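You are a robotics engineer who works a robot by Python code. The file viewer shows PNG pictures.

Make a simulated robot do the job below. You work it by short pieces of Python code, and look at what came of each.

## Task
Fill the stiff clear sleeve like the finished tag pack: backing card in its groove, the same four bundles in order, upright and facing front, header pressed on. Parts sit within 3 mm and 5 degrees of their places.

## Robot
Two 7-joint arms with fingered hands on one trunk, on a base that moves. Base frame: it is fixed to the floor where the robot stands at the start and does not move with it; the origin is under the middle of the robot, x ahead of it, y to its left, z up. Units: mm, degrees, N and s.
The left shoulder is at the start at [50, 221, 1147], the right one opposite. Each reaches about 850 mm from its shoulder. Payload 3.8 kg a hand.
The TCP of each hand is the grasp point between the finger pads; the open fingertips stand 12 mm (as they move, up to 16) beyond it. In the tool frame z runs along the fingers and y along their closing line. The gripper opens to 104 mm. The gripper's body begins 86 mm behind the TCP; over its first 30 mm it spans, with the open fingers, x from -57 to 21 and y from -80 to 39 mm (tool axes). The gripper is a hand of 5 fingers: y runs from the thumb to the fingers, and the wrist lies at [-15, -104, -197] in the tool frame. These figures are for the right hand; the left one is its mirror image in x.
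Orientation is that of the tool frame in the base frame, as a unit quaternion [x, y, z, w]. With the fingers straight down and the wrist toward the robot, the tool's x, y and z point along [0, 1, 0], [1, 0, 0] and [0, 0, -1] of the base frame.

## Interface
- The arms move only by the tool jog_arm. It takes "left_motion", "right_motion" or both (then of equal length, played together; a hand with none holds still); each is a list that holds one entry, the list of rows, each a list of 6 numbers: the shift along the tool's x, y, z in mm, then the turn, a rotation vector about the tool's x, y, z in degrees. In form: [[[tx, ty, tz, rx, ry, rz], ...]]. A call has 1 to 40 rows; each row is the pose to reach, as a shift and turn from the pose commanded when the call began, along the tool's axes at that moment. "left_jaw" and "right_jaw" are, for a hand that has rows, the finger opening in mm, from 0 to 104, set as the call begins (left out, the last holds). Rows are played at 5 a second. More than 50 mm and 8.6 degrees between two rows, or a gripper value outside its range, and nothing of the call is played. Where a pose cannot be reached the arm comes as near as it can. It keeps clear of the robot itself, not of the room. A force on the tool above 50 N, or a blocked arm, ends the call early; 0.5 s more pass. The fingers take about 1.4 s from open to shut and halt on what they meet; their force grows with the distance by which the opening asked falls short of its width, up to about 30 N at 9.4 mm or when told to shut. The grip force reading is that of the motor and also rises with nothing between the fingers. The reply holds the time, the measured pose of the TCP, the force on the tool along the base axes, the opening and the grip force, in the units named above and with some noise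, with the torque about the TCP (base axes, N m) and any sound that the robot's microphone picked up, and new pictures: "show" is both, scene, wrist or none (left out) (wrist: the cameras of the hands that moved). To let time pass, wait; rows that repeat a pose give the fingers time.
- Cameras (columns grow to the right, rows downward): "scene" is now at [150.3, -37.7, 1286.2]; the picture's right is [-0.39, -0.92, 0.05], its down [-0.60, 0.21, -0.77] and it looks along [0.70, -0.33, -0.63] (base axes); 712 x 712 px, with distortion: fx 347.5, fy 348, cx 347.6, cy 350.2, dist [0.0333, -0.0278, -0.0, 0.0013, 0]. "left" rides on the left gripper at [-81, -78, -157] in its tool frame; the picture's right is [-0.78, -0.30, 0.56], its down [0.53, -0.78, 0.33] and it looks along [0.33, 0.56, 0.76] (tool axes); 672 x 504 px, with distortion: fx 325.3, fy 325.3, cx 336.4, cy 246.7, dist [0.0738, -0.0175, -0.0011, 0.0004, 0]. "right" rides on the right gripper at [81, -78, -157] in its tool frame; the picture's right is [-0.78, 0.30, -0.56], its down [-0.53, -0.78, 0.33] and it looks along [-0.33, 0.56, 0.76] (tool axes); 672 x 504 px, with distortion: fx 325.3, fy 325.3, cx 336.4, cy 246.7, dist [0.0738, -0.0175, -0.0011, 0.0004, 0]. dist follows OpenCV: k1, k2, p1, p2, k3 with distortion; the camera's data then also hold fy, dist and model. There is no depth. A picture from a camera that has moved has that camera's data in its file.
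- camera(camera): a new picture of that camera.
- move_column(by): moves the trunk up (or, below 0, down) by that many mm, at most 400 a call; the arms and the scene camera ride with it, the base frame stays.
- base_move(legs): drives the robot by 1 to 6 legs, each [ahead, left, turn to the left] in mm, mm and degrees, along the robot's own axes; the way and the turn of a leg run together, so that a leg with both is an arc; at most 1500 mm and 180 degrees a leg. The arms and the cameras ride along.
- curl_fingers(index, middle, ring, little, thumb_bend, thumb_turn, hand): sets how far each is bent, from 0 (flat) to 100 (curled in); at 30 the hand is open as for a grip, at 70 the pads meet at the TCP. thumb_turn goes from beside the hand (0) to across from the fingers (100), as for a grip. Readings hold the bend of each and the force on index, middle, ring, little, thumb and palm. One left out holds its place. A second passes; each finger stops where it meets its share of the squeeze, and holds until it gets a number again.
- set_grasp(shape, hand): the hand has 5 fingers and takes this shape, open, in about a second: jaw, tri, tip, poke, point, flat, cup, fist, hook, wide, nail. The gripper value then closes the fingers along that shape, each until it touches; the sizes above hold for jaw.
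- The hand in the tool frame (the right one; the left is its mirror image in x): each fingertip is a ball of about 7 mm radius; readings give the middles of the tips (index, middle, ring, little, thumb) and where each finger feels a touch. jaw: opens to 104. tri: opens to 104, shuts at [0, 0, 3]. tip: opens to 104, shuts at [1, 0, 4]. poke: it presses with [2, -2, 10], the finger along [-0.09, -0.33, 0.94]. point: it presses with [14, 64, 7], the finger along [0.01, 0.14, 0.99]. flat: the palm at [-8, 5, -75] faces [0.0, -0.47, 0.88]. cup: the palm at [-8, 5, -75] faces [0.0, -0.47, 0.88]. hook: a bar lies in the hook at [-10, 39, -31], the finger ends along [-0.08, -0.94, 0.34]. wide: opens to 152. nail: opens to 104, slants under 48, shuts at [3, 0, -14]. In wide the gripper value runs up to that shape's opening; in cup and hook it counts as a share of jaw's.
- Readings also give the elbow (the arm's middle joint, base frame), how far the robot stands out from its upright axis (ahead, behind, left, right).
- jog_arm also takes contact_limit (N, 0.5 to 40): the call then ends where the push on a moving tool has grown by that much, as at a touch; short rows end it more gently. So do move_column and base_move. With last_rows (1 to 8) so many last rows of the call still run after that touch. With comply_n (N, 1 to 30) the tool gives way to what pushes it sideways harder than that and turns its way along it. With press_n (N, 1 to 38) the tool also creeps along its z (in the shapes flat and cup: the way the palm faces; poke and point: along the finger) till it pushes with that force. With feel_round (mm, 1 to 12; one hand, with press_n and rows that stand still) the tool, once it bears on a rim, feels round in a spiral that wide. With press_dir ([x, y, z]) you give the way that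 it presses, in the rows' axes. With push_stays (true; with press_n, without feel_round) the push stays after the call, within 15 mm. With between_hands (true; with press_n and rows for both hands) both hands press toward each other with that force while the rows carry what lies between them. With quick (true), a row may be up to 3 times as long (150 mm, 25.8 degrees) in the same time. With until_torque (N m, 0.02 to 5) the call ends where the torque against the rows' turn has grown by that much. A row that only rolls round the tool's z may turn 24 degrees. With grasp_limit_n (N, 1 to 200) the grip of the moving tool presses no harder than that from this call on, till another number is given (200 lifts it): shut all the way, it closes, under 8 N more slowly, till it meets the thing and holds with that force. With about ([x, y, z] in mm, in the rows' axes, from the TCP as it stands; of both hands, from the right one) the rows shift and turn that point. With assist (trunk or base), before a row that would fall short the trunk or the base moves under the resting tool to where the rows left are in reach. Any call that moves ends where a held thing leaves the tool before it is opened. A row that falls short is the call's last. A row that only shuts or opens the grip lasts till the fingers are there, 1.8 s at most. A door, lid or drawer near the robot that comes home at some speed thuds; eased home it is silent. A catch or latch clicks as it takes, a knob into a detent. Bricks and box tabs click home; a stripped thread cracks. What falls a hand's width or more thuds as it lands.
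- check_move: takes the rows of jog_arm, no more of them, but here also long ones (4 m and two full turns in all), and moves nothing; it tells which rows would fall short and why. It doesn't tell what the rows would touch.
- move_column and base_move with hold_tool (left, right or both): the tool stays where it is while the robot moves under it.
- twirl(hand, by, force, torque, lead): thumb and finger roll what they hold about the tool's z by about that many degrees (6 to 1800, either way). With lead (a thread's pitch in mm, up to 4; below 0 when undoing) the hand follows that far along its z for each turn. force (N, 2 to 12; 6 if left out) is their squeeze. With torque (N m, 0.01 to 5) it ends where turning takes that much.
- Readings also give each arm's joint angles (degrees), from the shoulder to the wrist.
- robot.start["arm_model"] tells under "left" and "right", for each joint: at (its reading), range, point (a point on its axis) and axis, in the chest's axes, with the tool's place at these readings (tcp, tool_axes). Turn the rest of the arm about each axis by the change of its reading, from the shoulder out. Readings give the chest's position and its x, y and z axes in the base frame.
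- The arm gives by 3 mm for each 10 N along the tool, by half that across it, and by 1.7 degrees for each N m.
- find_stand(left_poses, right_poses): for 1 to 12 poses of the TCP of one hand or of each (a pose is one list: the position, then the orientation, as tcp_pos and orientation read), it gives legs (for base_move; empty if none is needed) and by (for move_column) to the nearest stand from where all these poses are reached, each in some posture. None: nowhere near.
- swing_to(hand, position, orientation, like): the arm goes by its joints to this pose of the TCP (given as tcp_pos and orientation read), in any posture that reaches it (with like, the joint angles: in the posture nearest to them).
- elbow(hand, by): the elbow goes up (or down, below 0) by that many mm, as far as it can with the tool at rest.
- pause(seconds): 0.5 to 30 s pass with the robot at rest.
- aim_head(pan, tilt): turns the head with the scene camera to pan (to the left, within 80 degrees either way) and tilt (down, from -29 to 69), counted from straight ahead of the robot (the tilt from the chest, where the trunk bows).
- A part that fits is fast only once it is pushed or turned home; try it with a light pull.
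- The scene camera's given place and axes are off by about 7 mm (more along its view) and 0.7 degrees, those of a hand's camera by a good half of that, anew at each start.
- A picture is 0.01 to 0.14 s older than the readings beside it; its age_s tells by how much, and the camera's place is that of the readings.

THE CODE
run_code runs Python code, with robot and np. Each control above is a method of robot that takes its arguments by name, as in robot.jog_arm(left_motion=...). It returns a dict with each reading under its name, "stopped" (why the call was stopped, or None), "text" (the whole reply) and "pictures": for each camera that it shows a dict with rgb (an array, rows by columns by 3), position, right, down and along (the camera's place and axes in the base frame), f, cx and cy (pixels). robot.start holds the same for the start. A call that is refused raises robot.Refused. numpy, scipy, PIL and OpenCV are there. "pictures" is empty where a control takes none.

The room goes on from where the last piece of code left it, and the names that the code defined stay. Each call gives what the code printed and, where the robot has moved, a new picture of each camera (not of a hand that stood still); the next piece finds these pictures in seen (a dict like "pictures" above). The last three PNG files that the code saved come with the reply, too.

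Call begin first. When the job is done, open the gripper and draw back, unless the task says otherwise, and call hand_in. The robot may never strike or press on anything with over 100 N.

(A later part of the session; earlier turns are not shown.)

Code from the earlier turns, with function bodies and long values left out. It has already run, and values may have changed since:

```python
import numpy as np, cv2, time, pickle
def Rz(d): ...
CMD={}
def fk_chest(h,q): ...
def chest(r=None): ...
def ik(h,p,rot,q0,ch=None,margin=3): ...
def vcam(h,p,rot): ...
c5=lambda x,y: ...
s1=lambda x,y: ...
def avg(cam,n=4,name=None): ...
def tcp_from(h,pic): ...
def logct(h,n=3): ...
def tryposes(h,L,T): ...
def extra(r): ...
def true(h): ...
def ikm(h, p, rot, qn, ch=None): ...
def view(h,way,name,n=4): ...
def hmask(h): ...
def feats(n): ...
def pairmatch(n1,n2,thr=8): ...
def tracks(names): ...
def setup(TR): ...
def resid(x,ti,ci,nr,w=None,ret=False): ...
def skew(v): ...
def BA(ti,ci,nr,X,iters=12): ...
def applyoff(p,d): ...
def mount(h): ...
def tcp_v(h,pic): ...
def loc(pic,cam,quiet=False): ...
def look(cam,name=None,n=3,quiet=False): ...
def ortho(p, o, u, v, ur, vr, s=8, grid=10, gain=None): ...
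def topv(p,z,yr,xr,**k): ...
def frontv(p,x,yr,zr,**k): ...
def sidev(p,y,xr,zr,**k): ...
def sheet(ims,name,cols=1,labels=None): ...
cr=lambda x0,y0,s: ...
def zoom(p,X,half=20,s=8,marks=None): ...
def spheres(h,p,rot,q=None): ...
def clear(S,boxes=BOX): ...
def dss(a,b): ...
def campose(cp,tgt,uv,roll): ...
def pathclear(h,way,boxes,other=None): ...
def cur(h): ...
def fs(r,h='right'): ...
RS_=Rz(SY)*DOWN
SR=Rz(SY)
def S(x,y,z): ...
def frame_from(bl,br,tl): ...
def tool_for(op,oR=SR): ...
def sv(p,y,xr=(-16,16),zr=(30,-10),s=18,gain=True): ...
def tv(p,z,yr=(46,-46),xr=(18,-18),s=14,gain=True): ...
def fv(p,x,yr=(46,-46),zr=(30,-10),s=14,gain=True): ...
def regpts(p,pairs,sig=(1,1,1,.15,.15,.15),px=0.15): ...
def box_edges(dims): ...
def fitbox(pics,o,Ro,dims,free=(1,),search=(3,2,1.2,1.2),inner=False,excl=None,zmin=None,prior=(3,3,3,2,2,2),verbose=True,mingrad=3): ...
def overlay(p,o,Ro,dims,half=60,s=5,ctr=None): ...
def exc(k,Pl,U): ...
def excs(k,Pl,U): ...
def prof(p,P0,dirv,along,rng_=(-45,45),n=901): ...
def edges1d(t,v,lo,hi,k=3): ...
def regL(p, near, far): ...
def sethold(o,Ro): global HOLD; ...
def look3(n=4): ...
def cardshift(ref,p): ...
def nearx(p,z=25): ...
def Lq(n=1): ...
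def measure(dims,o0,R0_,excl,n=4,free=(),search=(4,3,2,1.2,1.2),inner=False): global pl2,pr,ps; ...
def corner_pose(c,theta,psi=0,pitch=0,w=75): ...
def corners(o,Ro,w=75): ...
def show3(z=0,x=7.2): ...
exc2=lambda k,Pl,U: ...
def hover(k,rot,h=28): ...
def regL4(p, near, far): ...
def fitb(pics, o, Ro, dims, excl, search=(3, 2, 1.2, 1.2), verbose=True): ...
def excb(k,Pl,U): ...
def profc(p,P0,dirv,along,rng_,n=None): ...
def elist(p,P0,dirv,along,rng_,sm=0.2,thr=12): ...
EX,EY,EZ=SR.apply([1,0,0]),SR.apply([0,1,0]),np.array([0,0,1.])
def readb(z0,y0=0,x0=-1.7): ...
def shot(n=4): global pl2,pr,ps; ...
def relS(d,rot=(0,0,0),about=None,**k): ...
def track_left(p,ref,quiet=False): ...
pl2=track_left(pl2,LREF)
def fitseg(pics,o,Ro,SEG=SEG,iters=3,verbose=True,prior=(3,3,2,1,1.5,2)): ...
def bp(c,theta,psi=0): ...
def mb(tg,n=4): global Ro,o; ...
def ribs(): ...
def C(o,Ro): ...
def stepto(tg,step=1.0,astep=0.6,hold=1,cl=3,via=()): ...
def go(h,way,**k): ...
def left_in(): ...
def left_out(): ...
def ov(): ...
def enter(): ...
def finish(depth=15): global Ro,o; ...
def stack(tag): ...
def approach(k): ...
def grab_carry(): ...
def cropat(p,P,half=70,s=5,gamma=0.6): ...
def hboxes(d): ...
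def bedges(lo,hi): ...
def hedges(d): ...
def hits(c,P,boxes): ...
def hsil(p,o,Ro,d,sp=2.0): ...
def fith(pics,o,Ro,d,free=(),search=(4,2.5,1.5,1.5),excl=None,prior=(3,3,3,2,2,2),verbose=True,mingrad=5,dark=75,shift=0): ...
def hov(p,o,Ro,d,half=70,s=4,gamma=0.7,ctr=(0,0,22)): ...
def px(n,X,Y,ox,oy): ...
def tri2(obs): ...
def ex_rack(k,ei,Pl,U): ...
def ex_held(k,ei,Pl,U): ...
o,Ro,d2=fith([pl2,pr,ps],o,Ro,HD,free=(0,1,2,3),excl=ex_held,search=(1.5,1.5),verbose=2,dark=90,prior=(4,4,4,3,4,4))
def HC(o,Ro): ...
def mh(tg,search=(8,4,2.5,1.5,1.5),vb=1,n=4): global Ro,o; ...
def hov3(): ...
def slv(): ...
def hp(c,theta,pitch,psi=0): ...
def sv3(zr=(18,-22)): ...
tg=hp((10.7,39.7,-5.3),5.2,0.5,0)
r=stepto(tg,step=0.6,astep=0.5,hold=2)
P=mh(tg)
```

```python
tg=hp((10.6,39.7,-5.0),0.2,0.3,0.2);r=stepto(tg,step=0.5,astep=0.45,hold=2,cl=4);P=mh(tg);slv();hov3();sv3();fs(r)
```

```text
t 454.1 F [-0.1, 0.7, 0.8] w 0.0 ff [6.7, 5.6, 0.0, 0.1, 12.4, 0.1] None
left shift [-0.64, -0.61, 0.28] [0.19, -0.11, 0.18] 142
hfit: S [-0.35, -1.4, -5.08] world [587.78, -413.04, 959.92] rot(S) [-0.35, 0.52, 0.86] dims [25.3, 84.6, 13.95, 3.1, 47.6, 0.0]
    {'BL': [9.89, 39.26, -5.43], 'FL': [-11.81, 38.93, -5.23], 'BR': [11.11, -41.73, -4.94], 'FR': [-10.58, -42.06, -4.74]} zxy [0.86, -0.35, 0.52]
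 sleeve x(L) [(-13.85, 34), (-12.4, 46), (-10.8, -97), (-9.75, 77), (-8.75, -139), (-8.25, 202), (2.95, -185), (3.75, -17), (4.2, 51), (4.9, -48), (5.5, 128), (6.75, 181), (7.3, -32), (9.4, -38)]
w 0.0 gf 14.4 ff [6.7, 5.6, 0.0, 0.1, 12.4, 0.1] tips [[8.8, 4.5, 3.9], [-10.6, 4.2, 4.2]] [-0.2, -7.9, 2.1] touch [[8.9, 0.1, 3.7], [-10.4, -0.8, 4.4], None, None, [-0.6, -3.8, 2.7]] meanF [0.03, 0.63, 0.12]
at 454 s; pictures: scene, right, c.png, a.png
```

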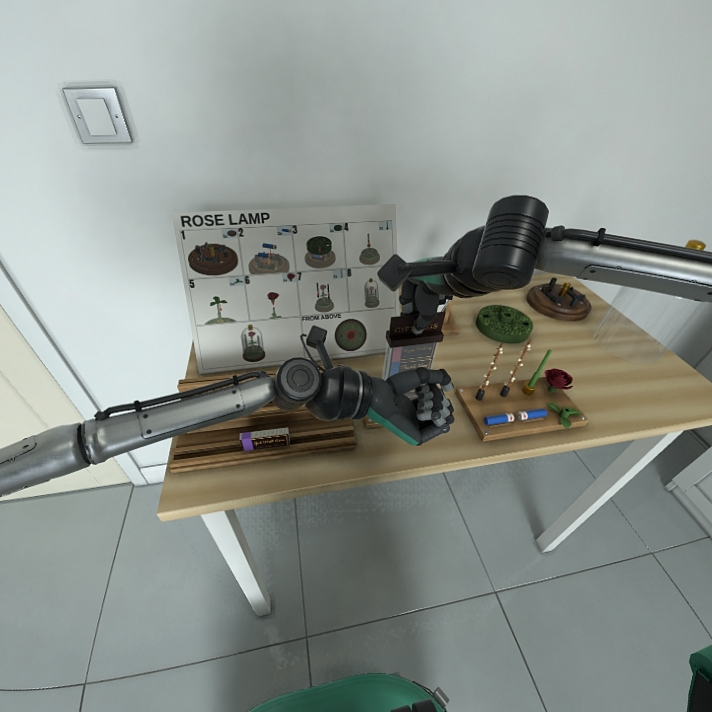

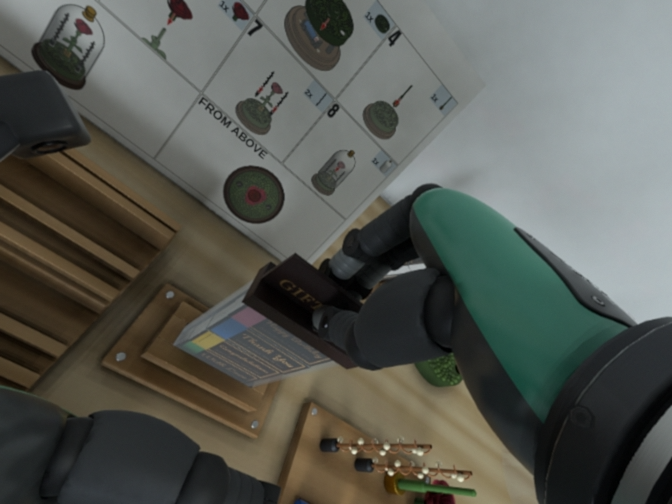

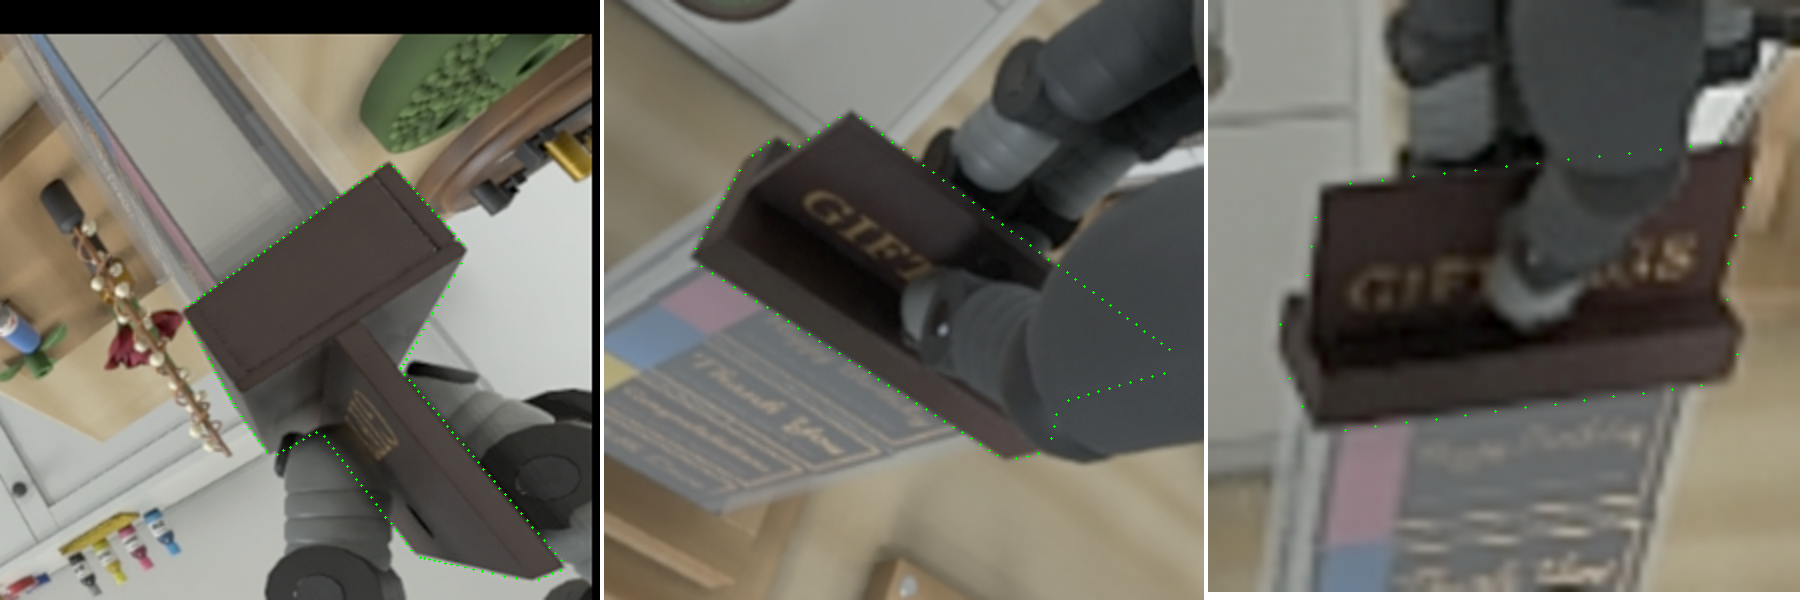

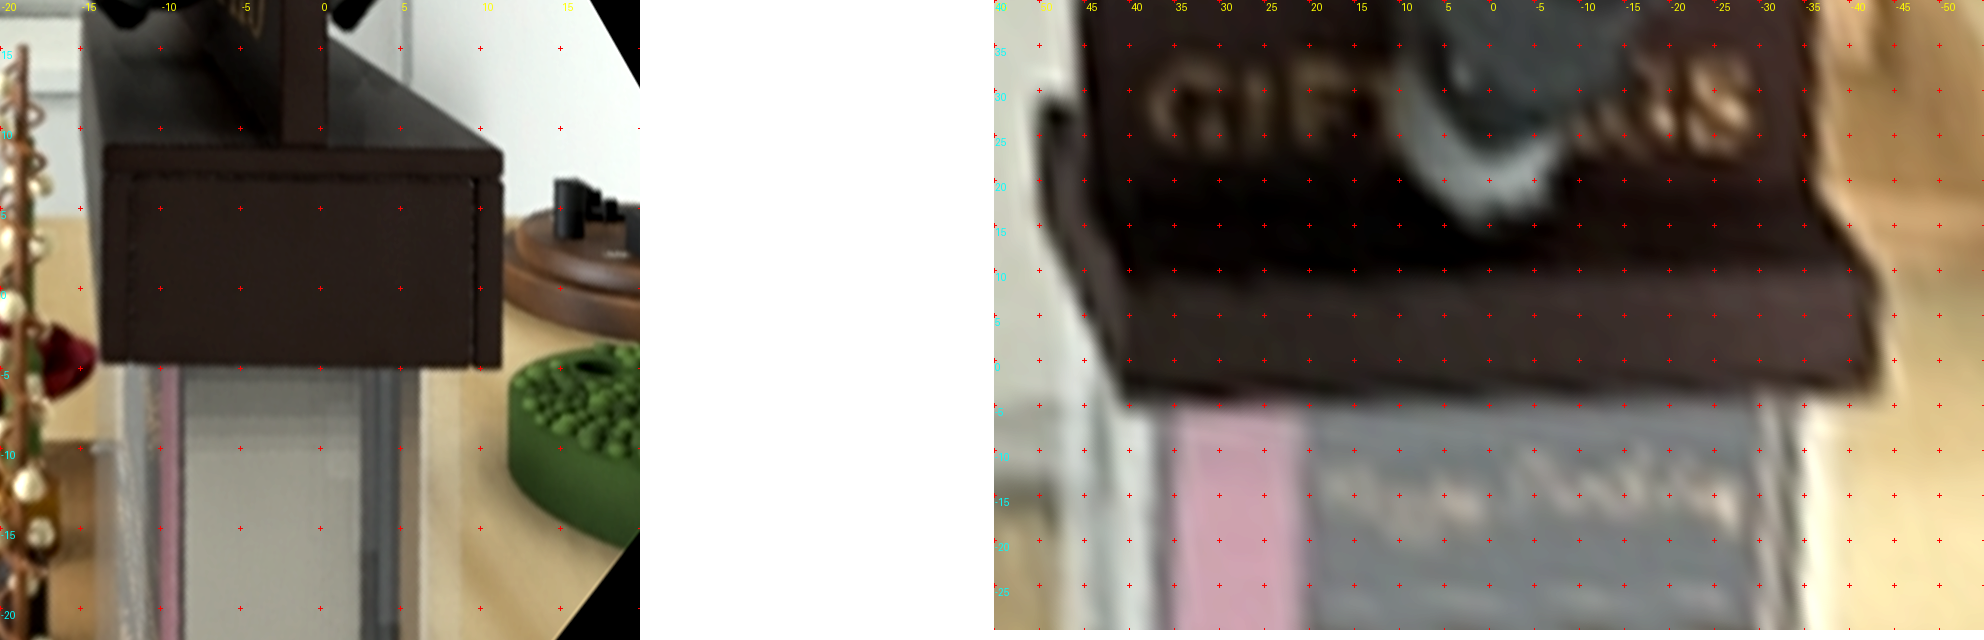

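```python
tg=(S(-0.1,-0.3,-13.5),SR*Rz(0.4));r=stepto(tg,step=0.6,astep=0.4,hold=2,cl=10);fs(r);print(r.get('heard'))
P=mh((S(-0.1,-0.3,-10),SR),search=(12,6,3,2,1.5));slv();hov3();sv3()
r=robot.pause(seconds=0.6);fs(r)
```

```text
HEARD snap
t 457.7 F [0.3, -0.6, 3.3] w 0.0 ff [6.6, 6.6, 0.0, 0.0, 13.5, 0.1] None
w 0.0 gf 14.0 ff [6.6, 6.6, 0.0, 0.0, 13.5, 0.1] tips [[8.8, 4.5, 3.9], [-9.5, 4.1, 4.3]] [-0.2, -7.9, 2.1] touch [[8.9, 0.2, 2.5], [-9.0, -0.1, 3.7], None, None, [-0.3, -2.9, 2.8]] meanF [-0.62, -0.65, 2.6]
snap
left shift [-0.92, -0.7, 0.29] [0.2, -0.11, 0.21] 142
hfit: S [-0.03, -0.52, -11.46] world [588.11, -412.17, 953.54] rot(S) [-0.86, 0.32, 0.93] dims [25.3, 84.6, 13.95, 3.1, 47.6, 0.0]
    {'BL': [10.16, 40.15, -12.13], 'FL': [-11.54, 39.8, -12.0], 'BR': [11.47, -40.83, -10.92], 'FR': [-10.22, -41.19, -10.8]} zxy [0.93, -0.85, 0.32]
 sleeve x(L) [(-13.8, 40), (-12.7, 56), (-10.55, -100), (-9.55, 80), (-8.45, -137), (-7.95, 184), (3.3, -166), (4.6, 34), (5.25, -49), (5.85, 127), (7.15, 187), (7.7, -34), (9.8, -38)]
w 0.0 gf 14.0 ff [6.5, 6.6, 0.1, 0.0, 13.4, 0.0] tips [[8.8, 4.5, 3.9], [-9.5, 4.1, 4.3]] [-0.2, -7.9, 2.1] touch [[8.9, -0.5, 3.2], [-9.8, -1.3, 4.3], None, None, [-0.5, -3.3, 3.5]] meanF [-0.17, -0.46, 2.7]
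at 458 s; pictures: scene, right, c.png, a.png
```

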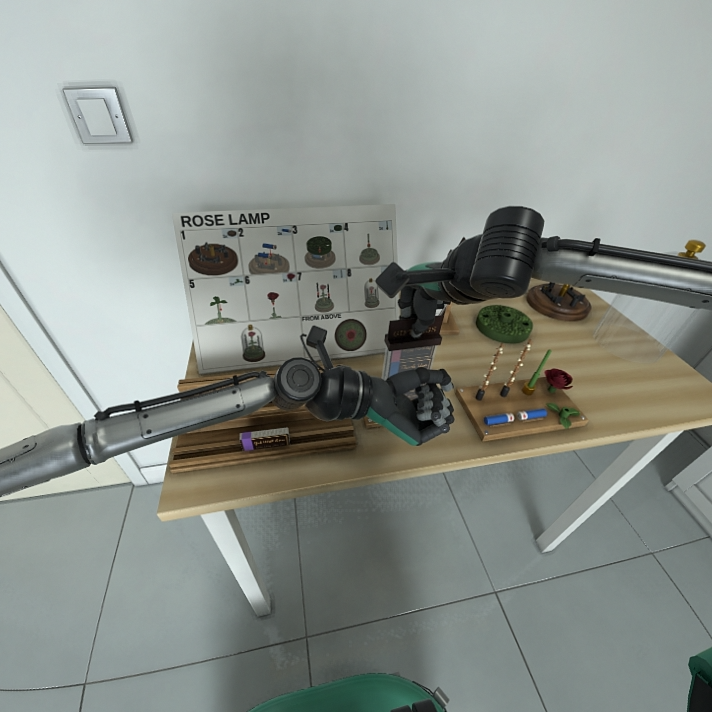

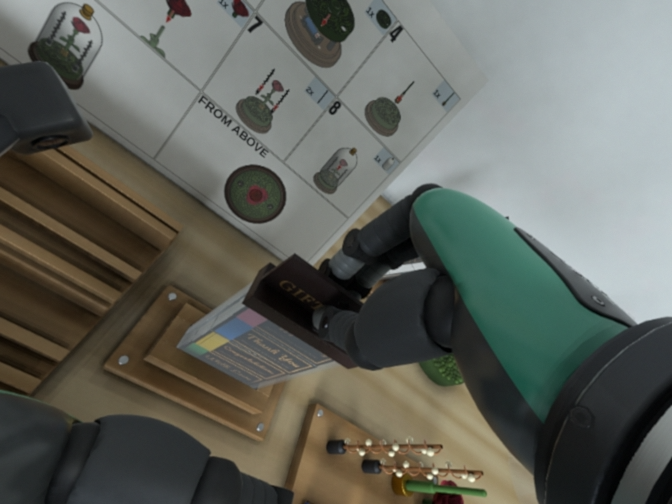

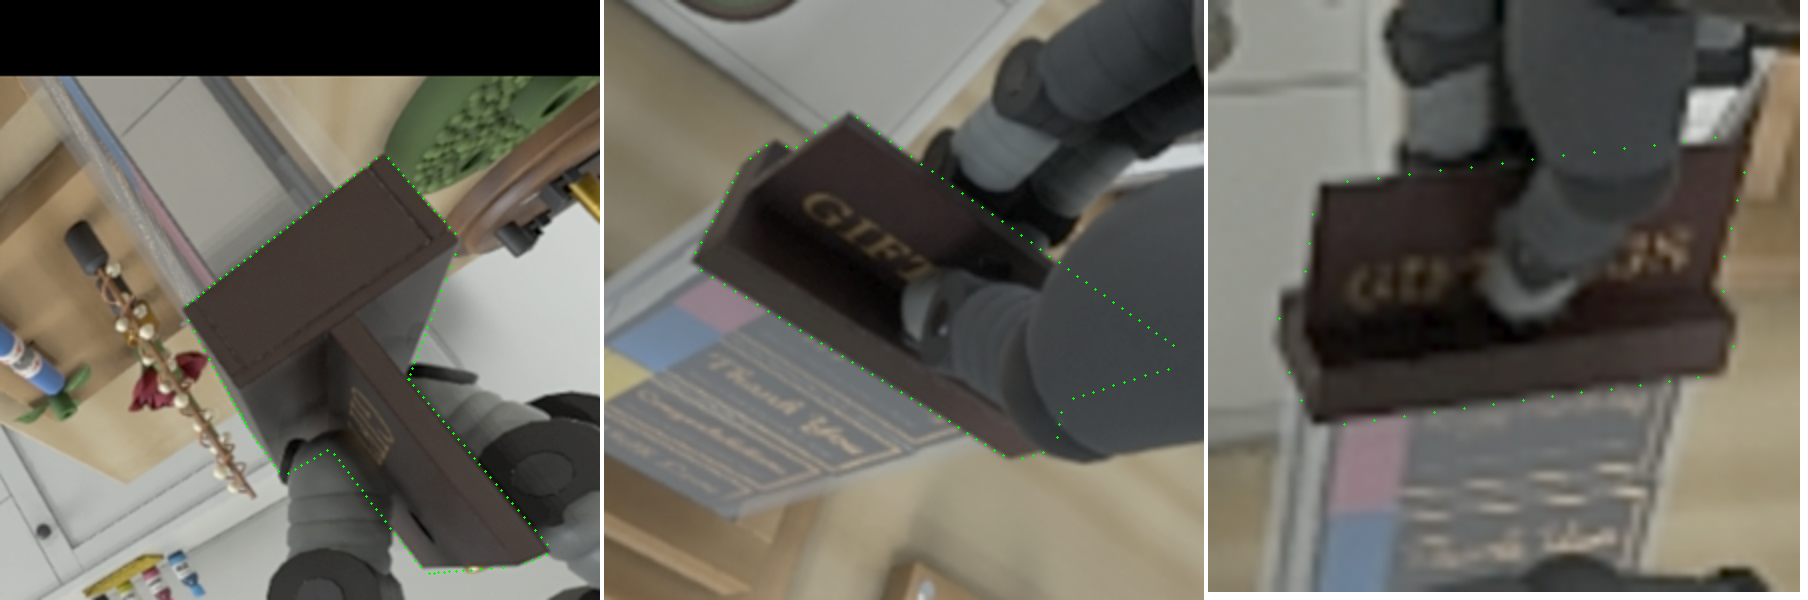

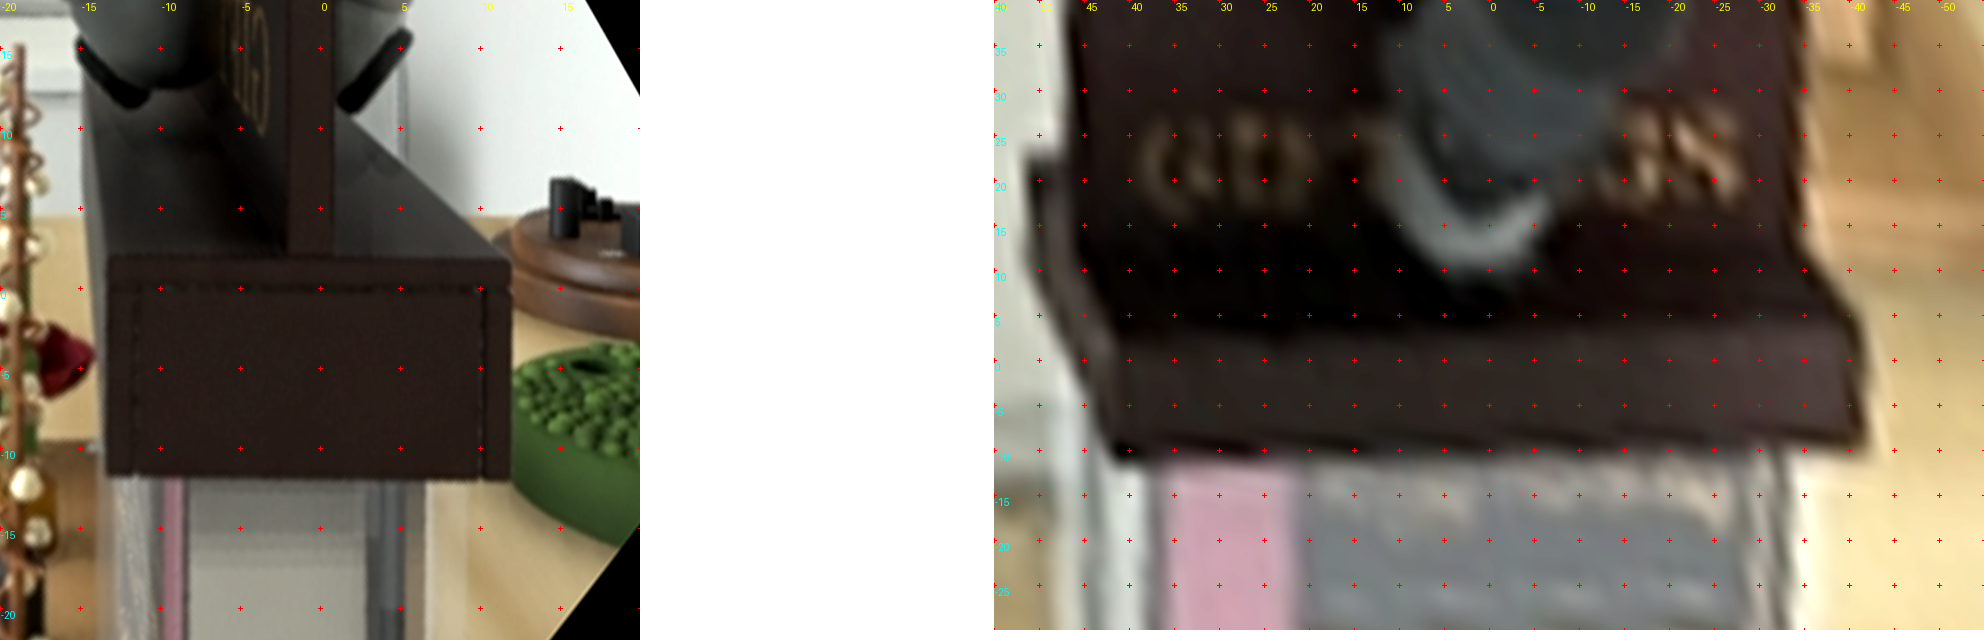

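```python
r=relS([0,0,-2.8],rot=(0.8,0,0),about=(0,0,0),step=0.5,astep=0.2,hold=3,contact_limit=10,quiet=True);fs(r);print(r['stopped'],r['right_ft_force'],r['right_ft_torque'] if 'right_ft_torque' in r else '')
P=mh((o,Ro),search=(3,2,1.5));slv();hov3();sv3()
```

```text
w 0.0 gf 13.5 ff [6.6, 7.3, 0.2, 0.0, 14.2, 0.1] tips [[8.8, 4.5, 3.9], [-9.5, 4.1, 4.3]] [-0.2, -7.9, 2.1] touch [[9.1, -0.4, 3.4], [-8.9, -1.0, 2.6], None, None, [-1.5, -2.9, 3.4]] meanF [-0.22, -0.78, 5.68]
None [-0.7, -1.0, 5.3] 
left shift [-1.18, -0.71, 0.46] [0.2, -0.11, 0.23] 142
hfit: S [-0.17, -0.29, -11.51] world [587.97, -411.94, 953.49] rot(S) [-0.74, 0.29, 1.02] dims [25.3, 84.6, 13.95, 3.1, 47.6, 0.0]
    {'BL': [9.95, 40.39, -12.09], 'FL': [-11.74, 40.01, -11.97], 'BR': [11.39, -40.59, -11.04], 'FR': [-10.3, -40.98, -10.93]} zxy [1.02, -0.74, 0.3]
 sleeve x(L) [(-13.85, 26), (-12.85, 56), (-10.65, -95), (-9.65, 80), (-9.1, 28), (-8.6, -135), (-8.1, 180), (3.2, -167), (4.1, 227), (5.1, -236), (5.75, 132), (7.0, 191), (7.55, -35), (9.65, -38)]
at 460 s; pictures: scene, c.png, a.png
```

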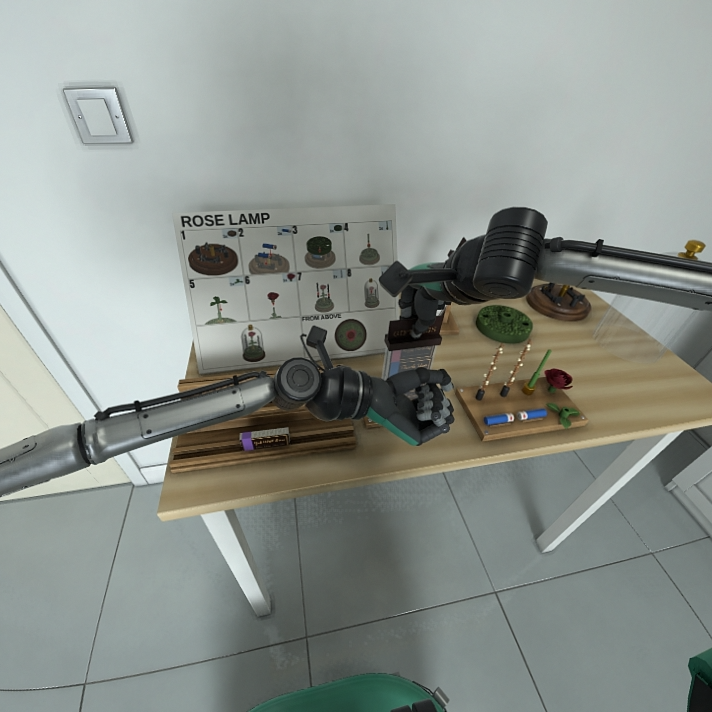

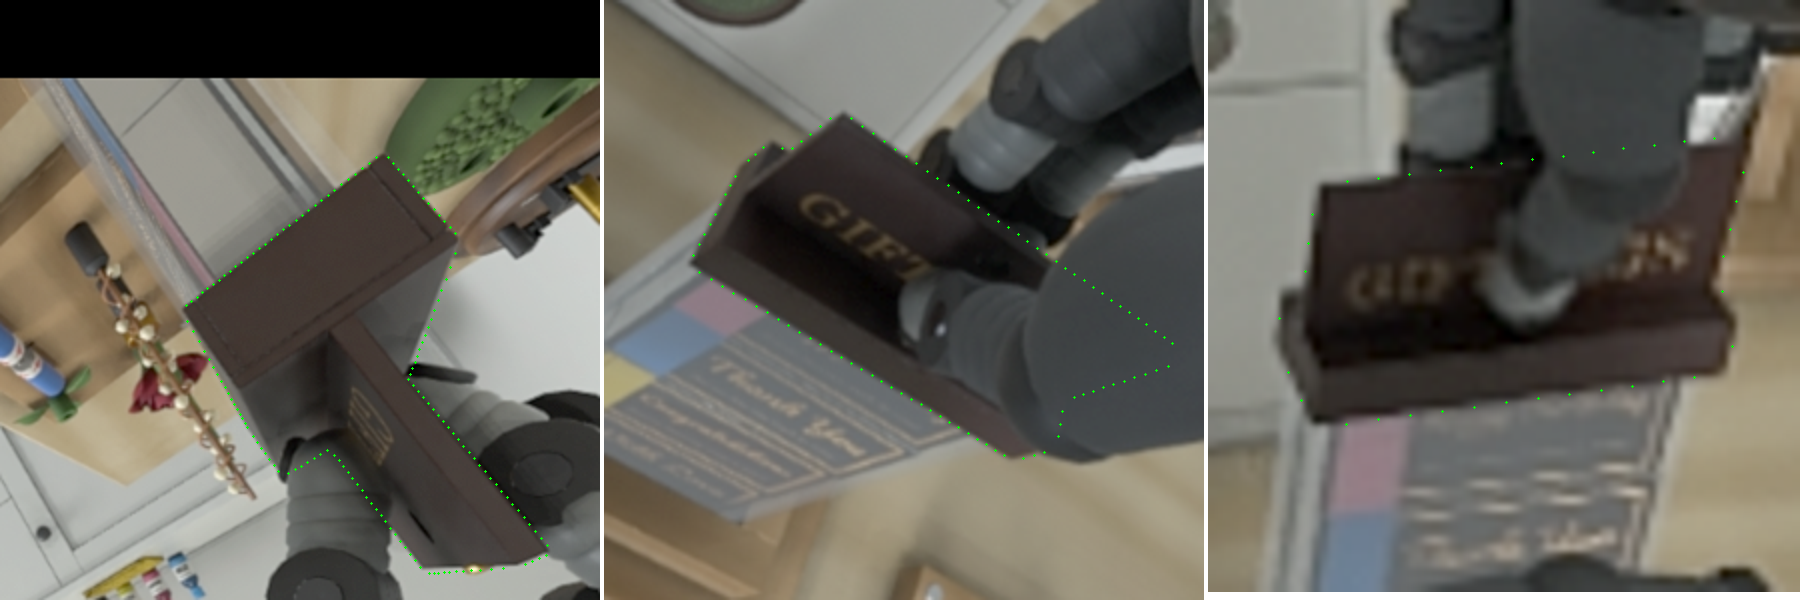

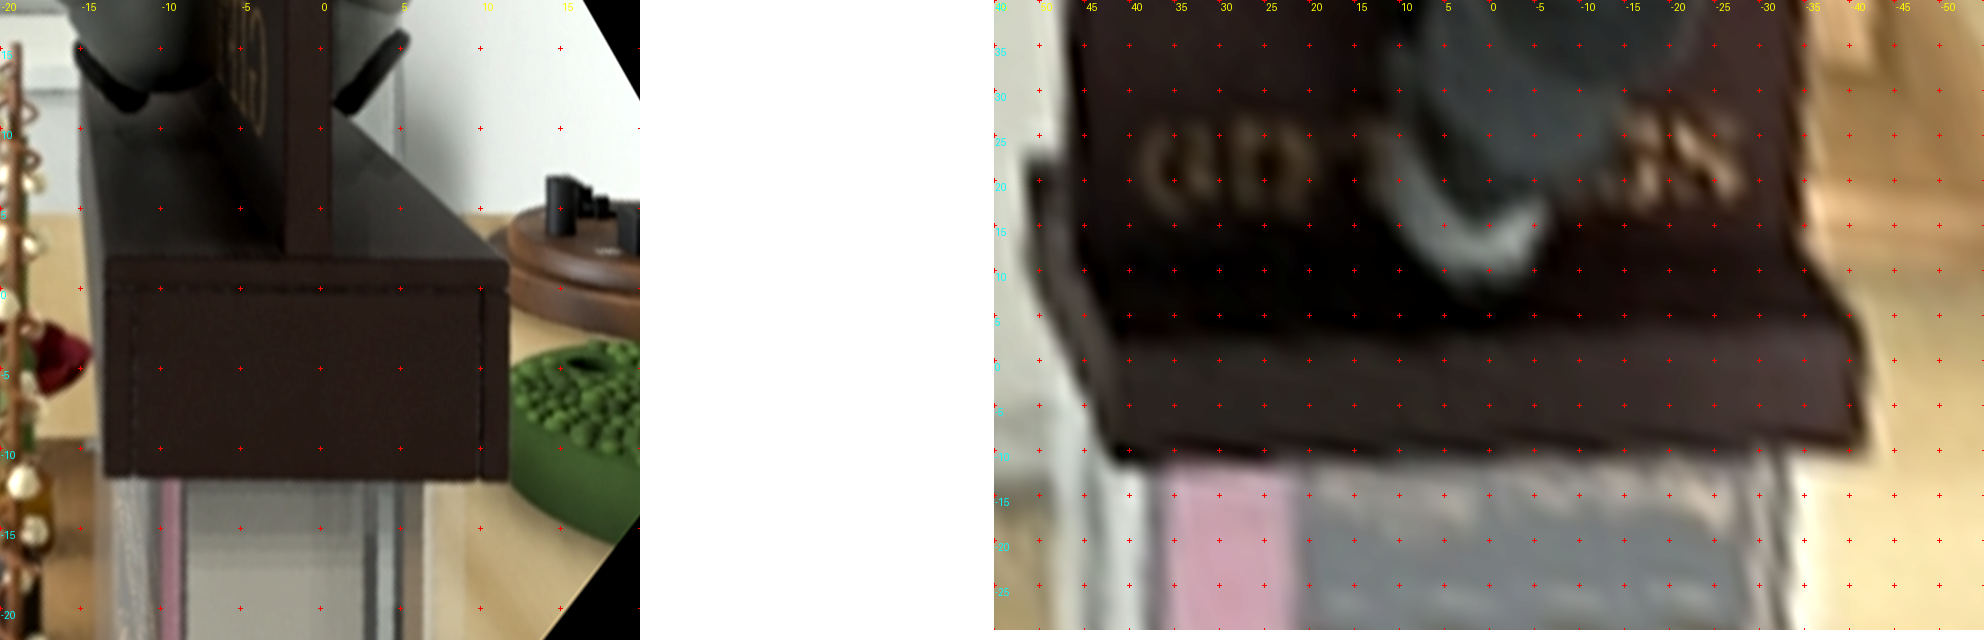

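```python
def zb(): print('  boundary z',[e for e in elist(pl2,S(0,37,0),EZ,[EX*z for z in np.arange(-7,-1,.5)],(-46,-34),sm=0.15,thr=25)],' cap low edge',elist(pl2,S(0,42.3,0),EZ,[EX*z for z in np.arange(-6,2,.5)],(-15,-4),sm=0.15,thr=60))
zb()
r=relS([0,0,-3.5],step=0.5,hold=3,contact_limit=7,quiet=True);fs(r);print(r['stopped'],r['right_ft_force'])
P=mh((o,Ro),search=(3,2,1.5));zb()
F=r['right_ft_force'][2]
for i in range(8):
    r=relS([0,0,1.5 if i else 4],step=0.8,hold=3,quiet=True);fs(r)
    P=mh((o,Ro),search=(6,3,2,1.5),vb=0,n=2);zb()
    if P['BL'][2]>-11.0: break
hov3()
```

```text
boundary z [(-41.9, -70), (-41.25, 74)]  cap low edge [(-11.9, -125)]
right t 462.5 pos [ 588.7 -410.4  982.1] err [-0.9 -0.4  7.4] rerr [ 0.1 -0.3  0.1] F [-1.0, -0.7, 10.3] w 0.0 gf 13.8 ff [6.9, 7.7, 0.1, 0.0, 15.1, 0.1] stop None
Traceback (most recent call last):
  File "code114", line 3, in <module>
    r=relS([0,0,-3.5],step=0.5,hold=3,contact_limit=7,quiet=True);fs(r);print(r['stopped'],r['right_ft_force'])
  File "code68", line 25, in relS
    return go('right',(c_+dR.apply(p-c_)+SR.apply(d),dR*q),**k)
  File "code77", line 5, in go
    r=_go(h,way,**k)
  File "code16", line 24, in go
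    if not r['stopped'] and not kw.get('press_n') and not kw.get('comply_n'): raise RuntimeError('fell short')
                                                                              ^^^^^^^^^^^^^^^^^^^^^^^^^^^^^^^^
RuntimeError: fell short
at 463 s; pictures: scene
```

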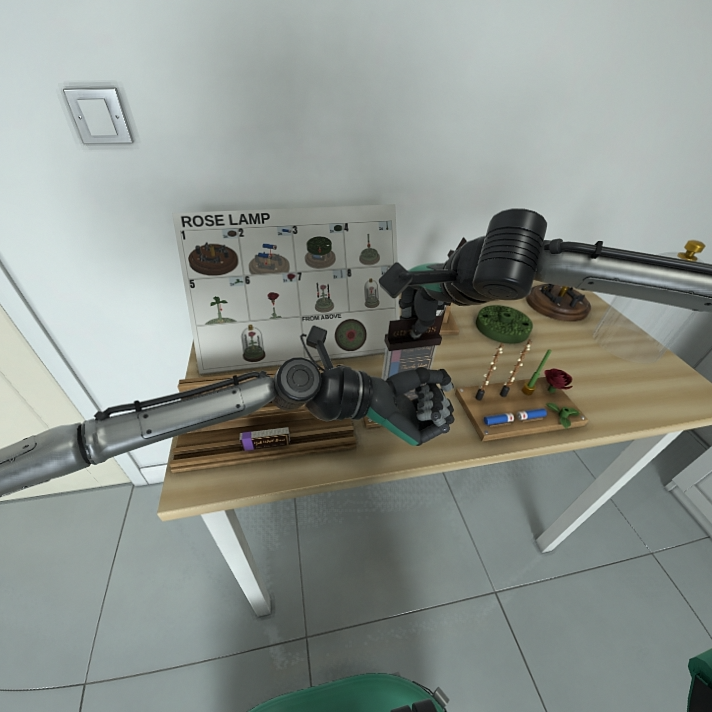

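```python
CMD['right']=(np.array([589.6,-410.0,974.7]),CMD['right'][1])
P=mh((o,Ro),search=(3,2,1.5));zb()
for i in range(8):
    r=relS([0,0,1.5 if i else 6],step=0.8,hold=3,quiet=True,tol=12);print('z',r['right_tcp_pos'],'F',r['right_ft_force'],r['stopped'])
    P=mh((o,Ro),search=(6,3,2,1.5),vb=0,n=2);zb()
    if P['BL'][2]>-11.0: break
r=robot.pause(seconds=1);fs(r)
hov3()
```

```text
left shift [-1.52, -0.49, 0.8] [0.19, -0.1, 0.2] 139
hfit: S [-0.1, -0.2, -11.62] world [588.05, -411.84, 953.38] rot(S) [-0.55, 0.2, 0.96] dims [25.3, 84.6, 13.95, 3.1, 47.6, 0.0]
    {'BL': [10.07, 40.48, -12.05], 'FL': [-11.62, 40.12, -11.97], 'BR': [11.43, -40.51, -11.27], 'FR': [-10.27, -40.87, -11.2]} zxy [0.96, -0.55, 0.21]
  boundary z [(-45.65, 46), (-41.95, -72), (-41.25, 77)]  cap low edge [(-11.95, -131)]
z [589.4, -411.1, 980.8] F [-0.2, -0.5, 2.9] None
left shift [-0.68, -0.31, 0.86] [0.16, -0.1, 0.07] 134
    {'BL': [9.96, 40.42, -11.94], 'FL': [-11.73, 40.05, -11.88], 'BR': [11.35, -40.56, -12.05], 'FR': [-10.35, -40.94, -11.99]} zxy [0.98, 0.08, 0.15]
  boundary z [(-41.9, -78), (-41.25, 82)]  cap low edge [(-11.8, -132)]
z [589.5, -411.4, 981.3] F [0.4, 0.1, -0.2] None
left shift [-0.54, -0.61, 0.49] [0.18, -0.11, 0.16] 139
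    {'BL': [9.81, 41.1, -11.97], 'FL': [-11.89, 40.71, -11.93], 'BR': [11.25, -39.89, -11.73], 'FR': [-10.45, -40.28, -11.7]} zxy [1.02, -0.17, 0.09]
  boundary z [(-42.25, -73), (-41.6, 78)]  cap low edge [(-12.1, -133)]
z [589.4, -411.9, 983.6] F [-0.3, -0.4, -1.6] None
left shift [-0.45, -0.77, 0.29] [0.19, -0.11, 0.15] 139
    {'BL': [10.27, 41.04, -11.0], 'FL': [-11.43, 40.7, -10.92], 'BR': [11.54, -39.94, -10.16], 'FR': [-10.16, -40.28, -10.08]} zxy [0.9, -0.59, 0.22]
  boundary z [(-41.35, -71), (-40.7, 75)]  cap low edge [(-11.15, -117)]
z [590.5, -410.8, 985.4] F [0.0, -0.1, -2.1] None
loc: few 5
left shift [-0.4, -0.87, 0.22] [0.18, -0.11, 0.12] 139
    {'BL': [11.03, 40.9, -10.22], 'FL': [-10.67, 40.75, -10.11], 'BR': [11.59, -40.1, -9.91], 'FR': [-10.11, -40.25, -9.8]} zxy [0.4, -0.22, 0.29]
  boundary z [(-40.55, -64), (-39.85, 69)]  cap low edge [(-10.3, -137)]
w 0.0 gf 13.7 ff [4.8, 7.5, 0.1, 0.1, 12.5, 0.0] tips [[9.9, 5.2, 4.5], [-6.8, 4.4, 4.5]] [1.6, -8.6, 2.1] touch [[9.5, -0.3, 2.6], [-7.0, -0.2, 3.7], None, None, [1.6, -2.7, 3.4]] meanF [-0.03, -0.08, -2.08]
at 469 s; pictures: scene, right, c.png
```

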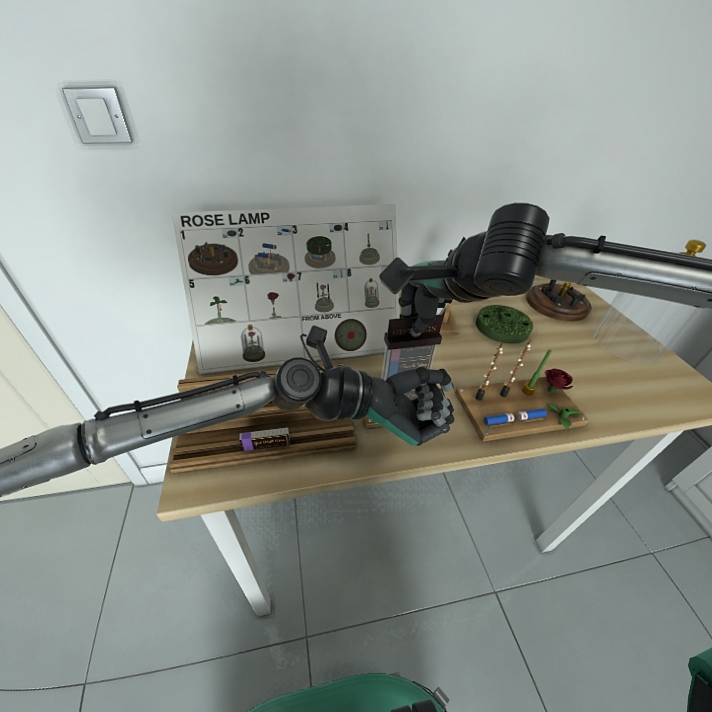

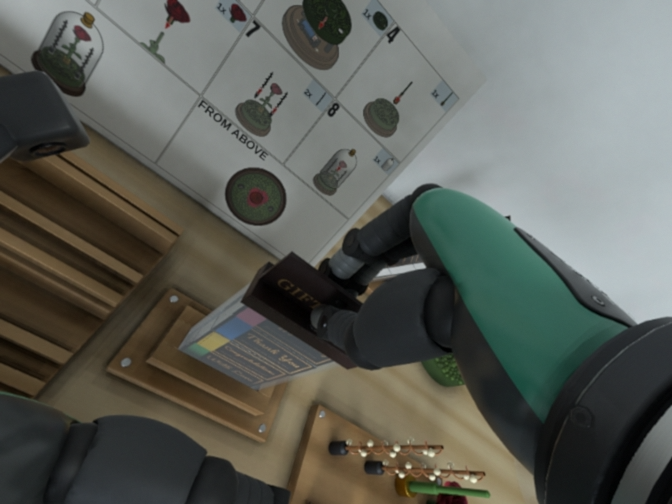

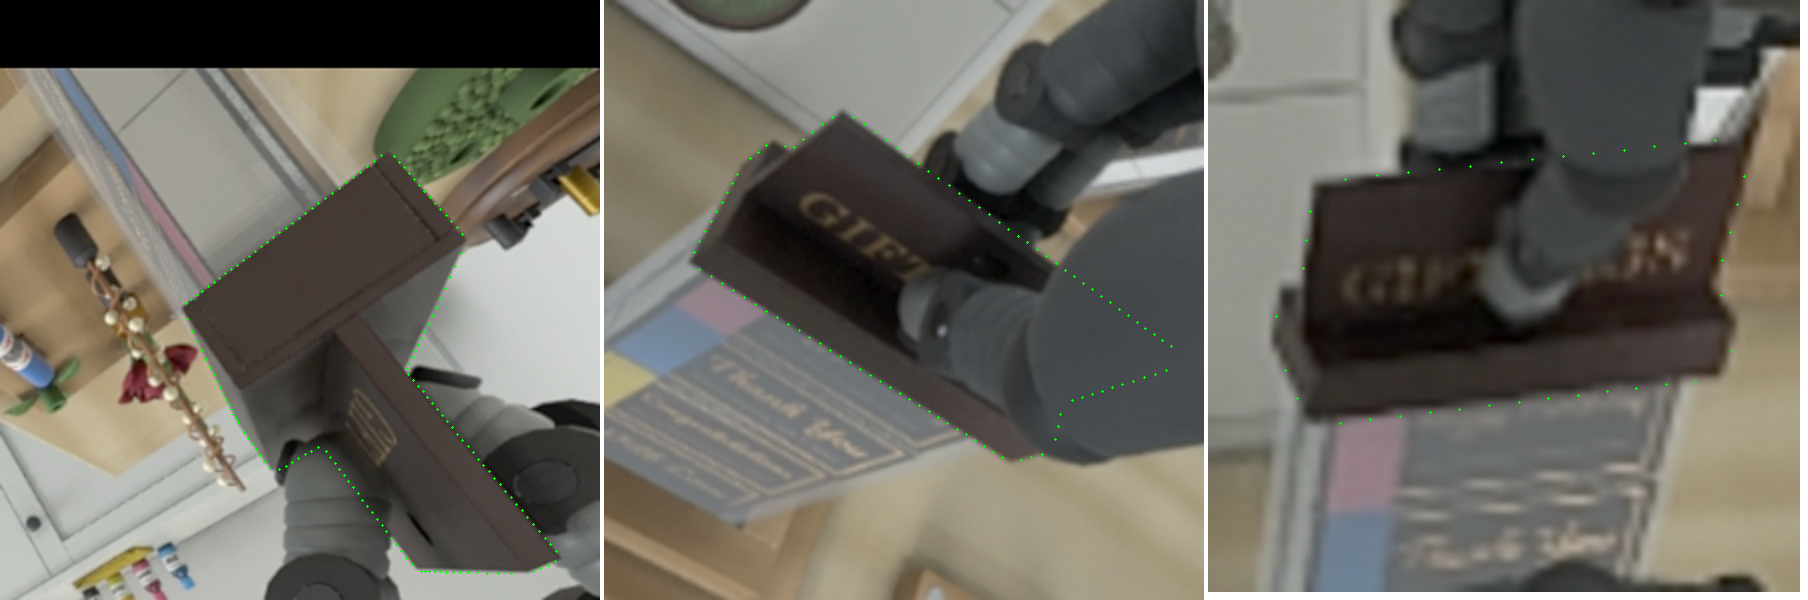

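```python
r=relS([-0.3,-0.3,-4.0],step=0.6,hold=3,quiet=True,tol=12);fs(r)
P=mh((o,Ro),search=(6,3,2,1.5),vb=0,n=2);zb()
r=go('right',(CMD['right'][0],None),hold=9,jaw=26,check=False,tol=12);fs(r)
assert r['right_gripper_width']>20
p0,q0=CMD['right']
r=go('right',[(p0+[-1,0,20],q0),(p0+[-1,0,48],RS_)],step=6,astep=2,hold=1,contact_limit=4);fs(r)
P=mh((o,Ro),search=(4,3,2,1.5),vb=1);zb();slv();hov3()
```

```text
w 0.0 gf 14.0 ff [5.1, 8.1, 0.1, 0.0, 12.9, 0.0] tips [[9.9, 5.2, 4.5], [-6.8, 4.4, 4.5]] [1.6, -8.6, 2.1] touch [[8.8, -0.4, 2.7], [-7.2, -1.5, 3.1], None, None, [0.6, -3.4, 3.3]] meanF [-0.05, -0.12, 2.56]
left shift [-0.8, -0.53, 0.28] [0.19, -0.11, 0.18] 139
    {'BL': [10.22, 40.91, -11.95], 'FL': [-11.48, 40.93, -11.99], 'BR': [10.15, -40.08, -11.53], 'FR': [-11.55, -40.06, -11.56]} zxy [-0.05, -0.3, -0.1]
  boundary z [(-42.45, -69), (-41.75, 75)]  cap low edge [(-12.15, -141)]
right t 474.4 pos [ 590.8 -411.1  980.3] err [ 1.5 -0.8 -0.9] rerr [-0.   0.6  0. ] F [0.1, 0.3, 0.2] w 28.9 gf 0.0 ff [0.0, 0.0, 0.0, 0.0, 0.1, 0.1] stop None
w 28.9 gf 0.0 ff [0.0, 0.0, 0.0, 0.0, 0.1, 0.1] tips [[8.1, 20.2, 4.2], [-9.4, 19.5, 3.8]] [-0.2, -22.8, 3.0] touch None meanF [0.03, -0.01, 0.69]
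right t 476.7 pos [ 589.1 -411.6 1031.1] err [ 0.8 -1.3  1.9] rerr [ 0.1  0.1 -0.1] F [0.2, 0.6, -0.3] w 28.9 gf 0.0 ff [0.1, 0.1, 0.0, 0.0, 0.0, 0.0] stop None
w 28.9 gf 0.0 ff [0.1, 0.1, 0.0, 0.0, 0.0, 0.0] tips [[8.1, 20.2, 4.2], [-9.4, 19.5, 3.8]] [-0.2, -22.8, 3.0] touch None meanF None
left shift [-0.62, -0.65, 0.27] [0.19, -0.1, 0.19] 141
hfit: S [-0.25, 0.67, -11.53] world [587.91, -410.98, 953.47] rot(S) [-0.49, 0.05, 0.68] dims [25.3, 84.6, 13.95, 3.1, 47.6, 0.0]
    {'BL': [10.12, 41.29, -11.89], 'FL': [-11.58, 41.04, -11.87], 'BR': [11.08, -39.7, -11.2], 'FR': [-10.61, -39.96, -11.18]} zxy [0.68, -0.49, 0.06]
  boundary z [(-42.45, -66), (-41.75, 71)]  cap low edge [(-12.15, -117)]
 sleeve x(L) [(-13.8, 42), (-12.75, 65), (-10.35, -92), (-9.45, 81), (-8.85, 31), (-8.3, -145), (-7.8, 173), (3.6, -137), (4.45, 165), (5.5, -196), (6.0, 94), (7.25, 195), (7.95, -31), (10.1, -36)]
at 477 s; pictures: scene, right, c.png
```

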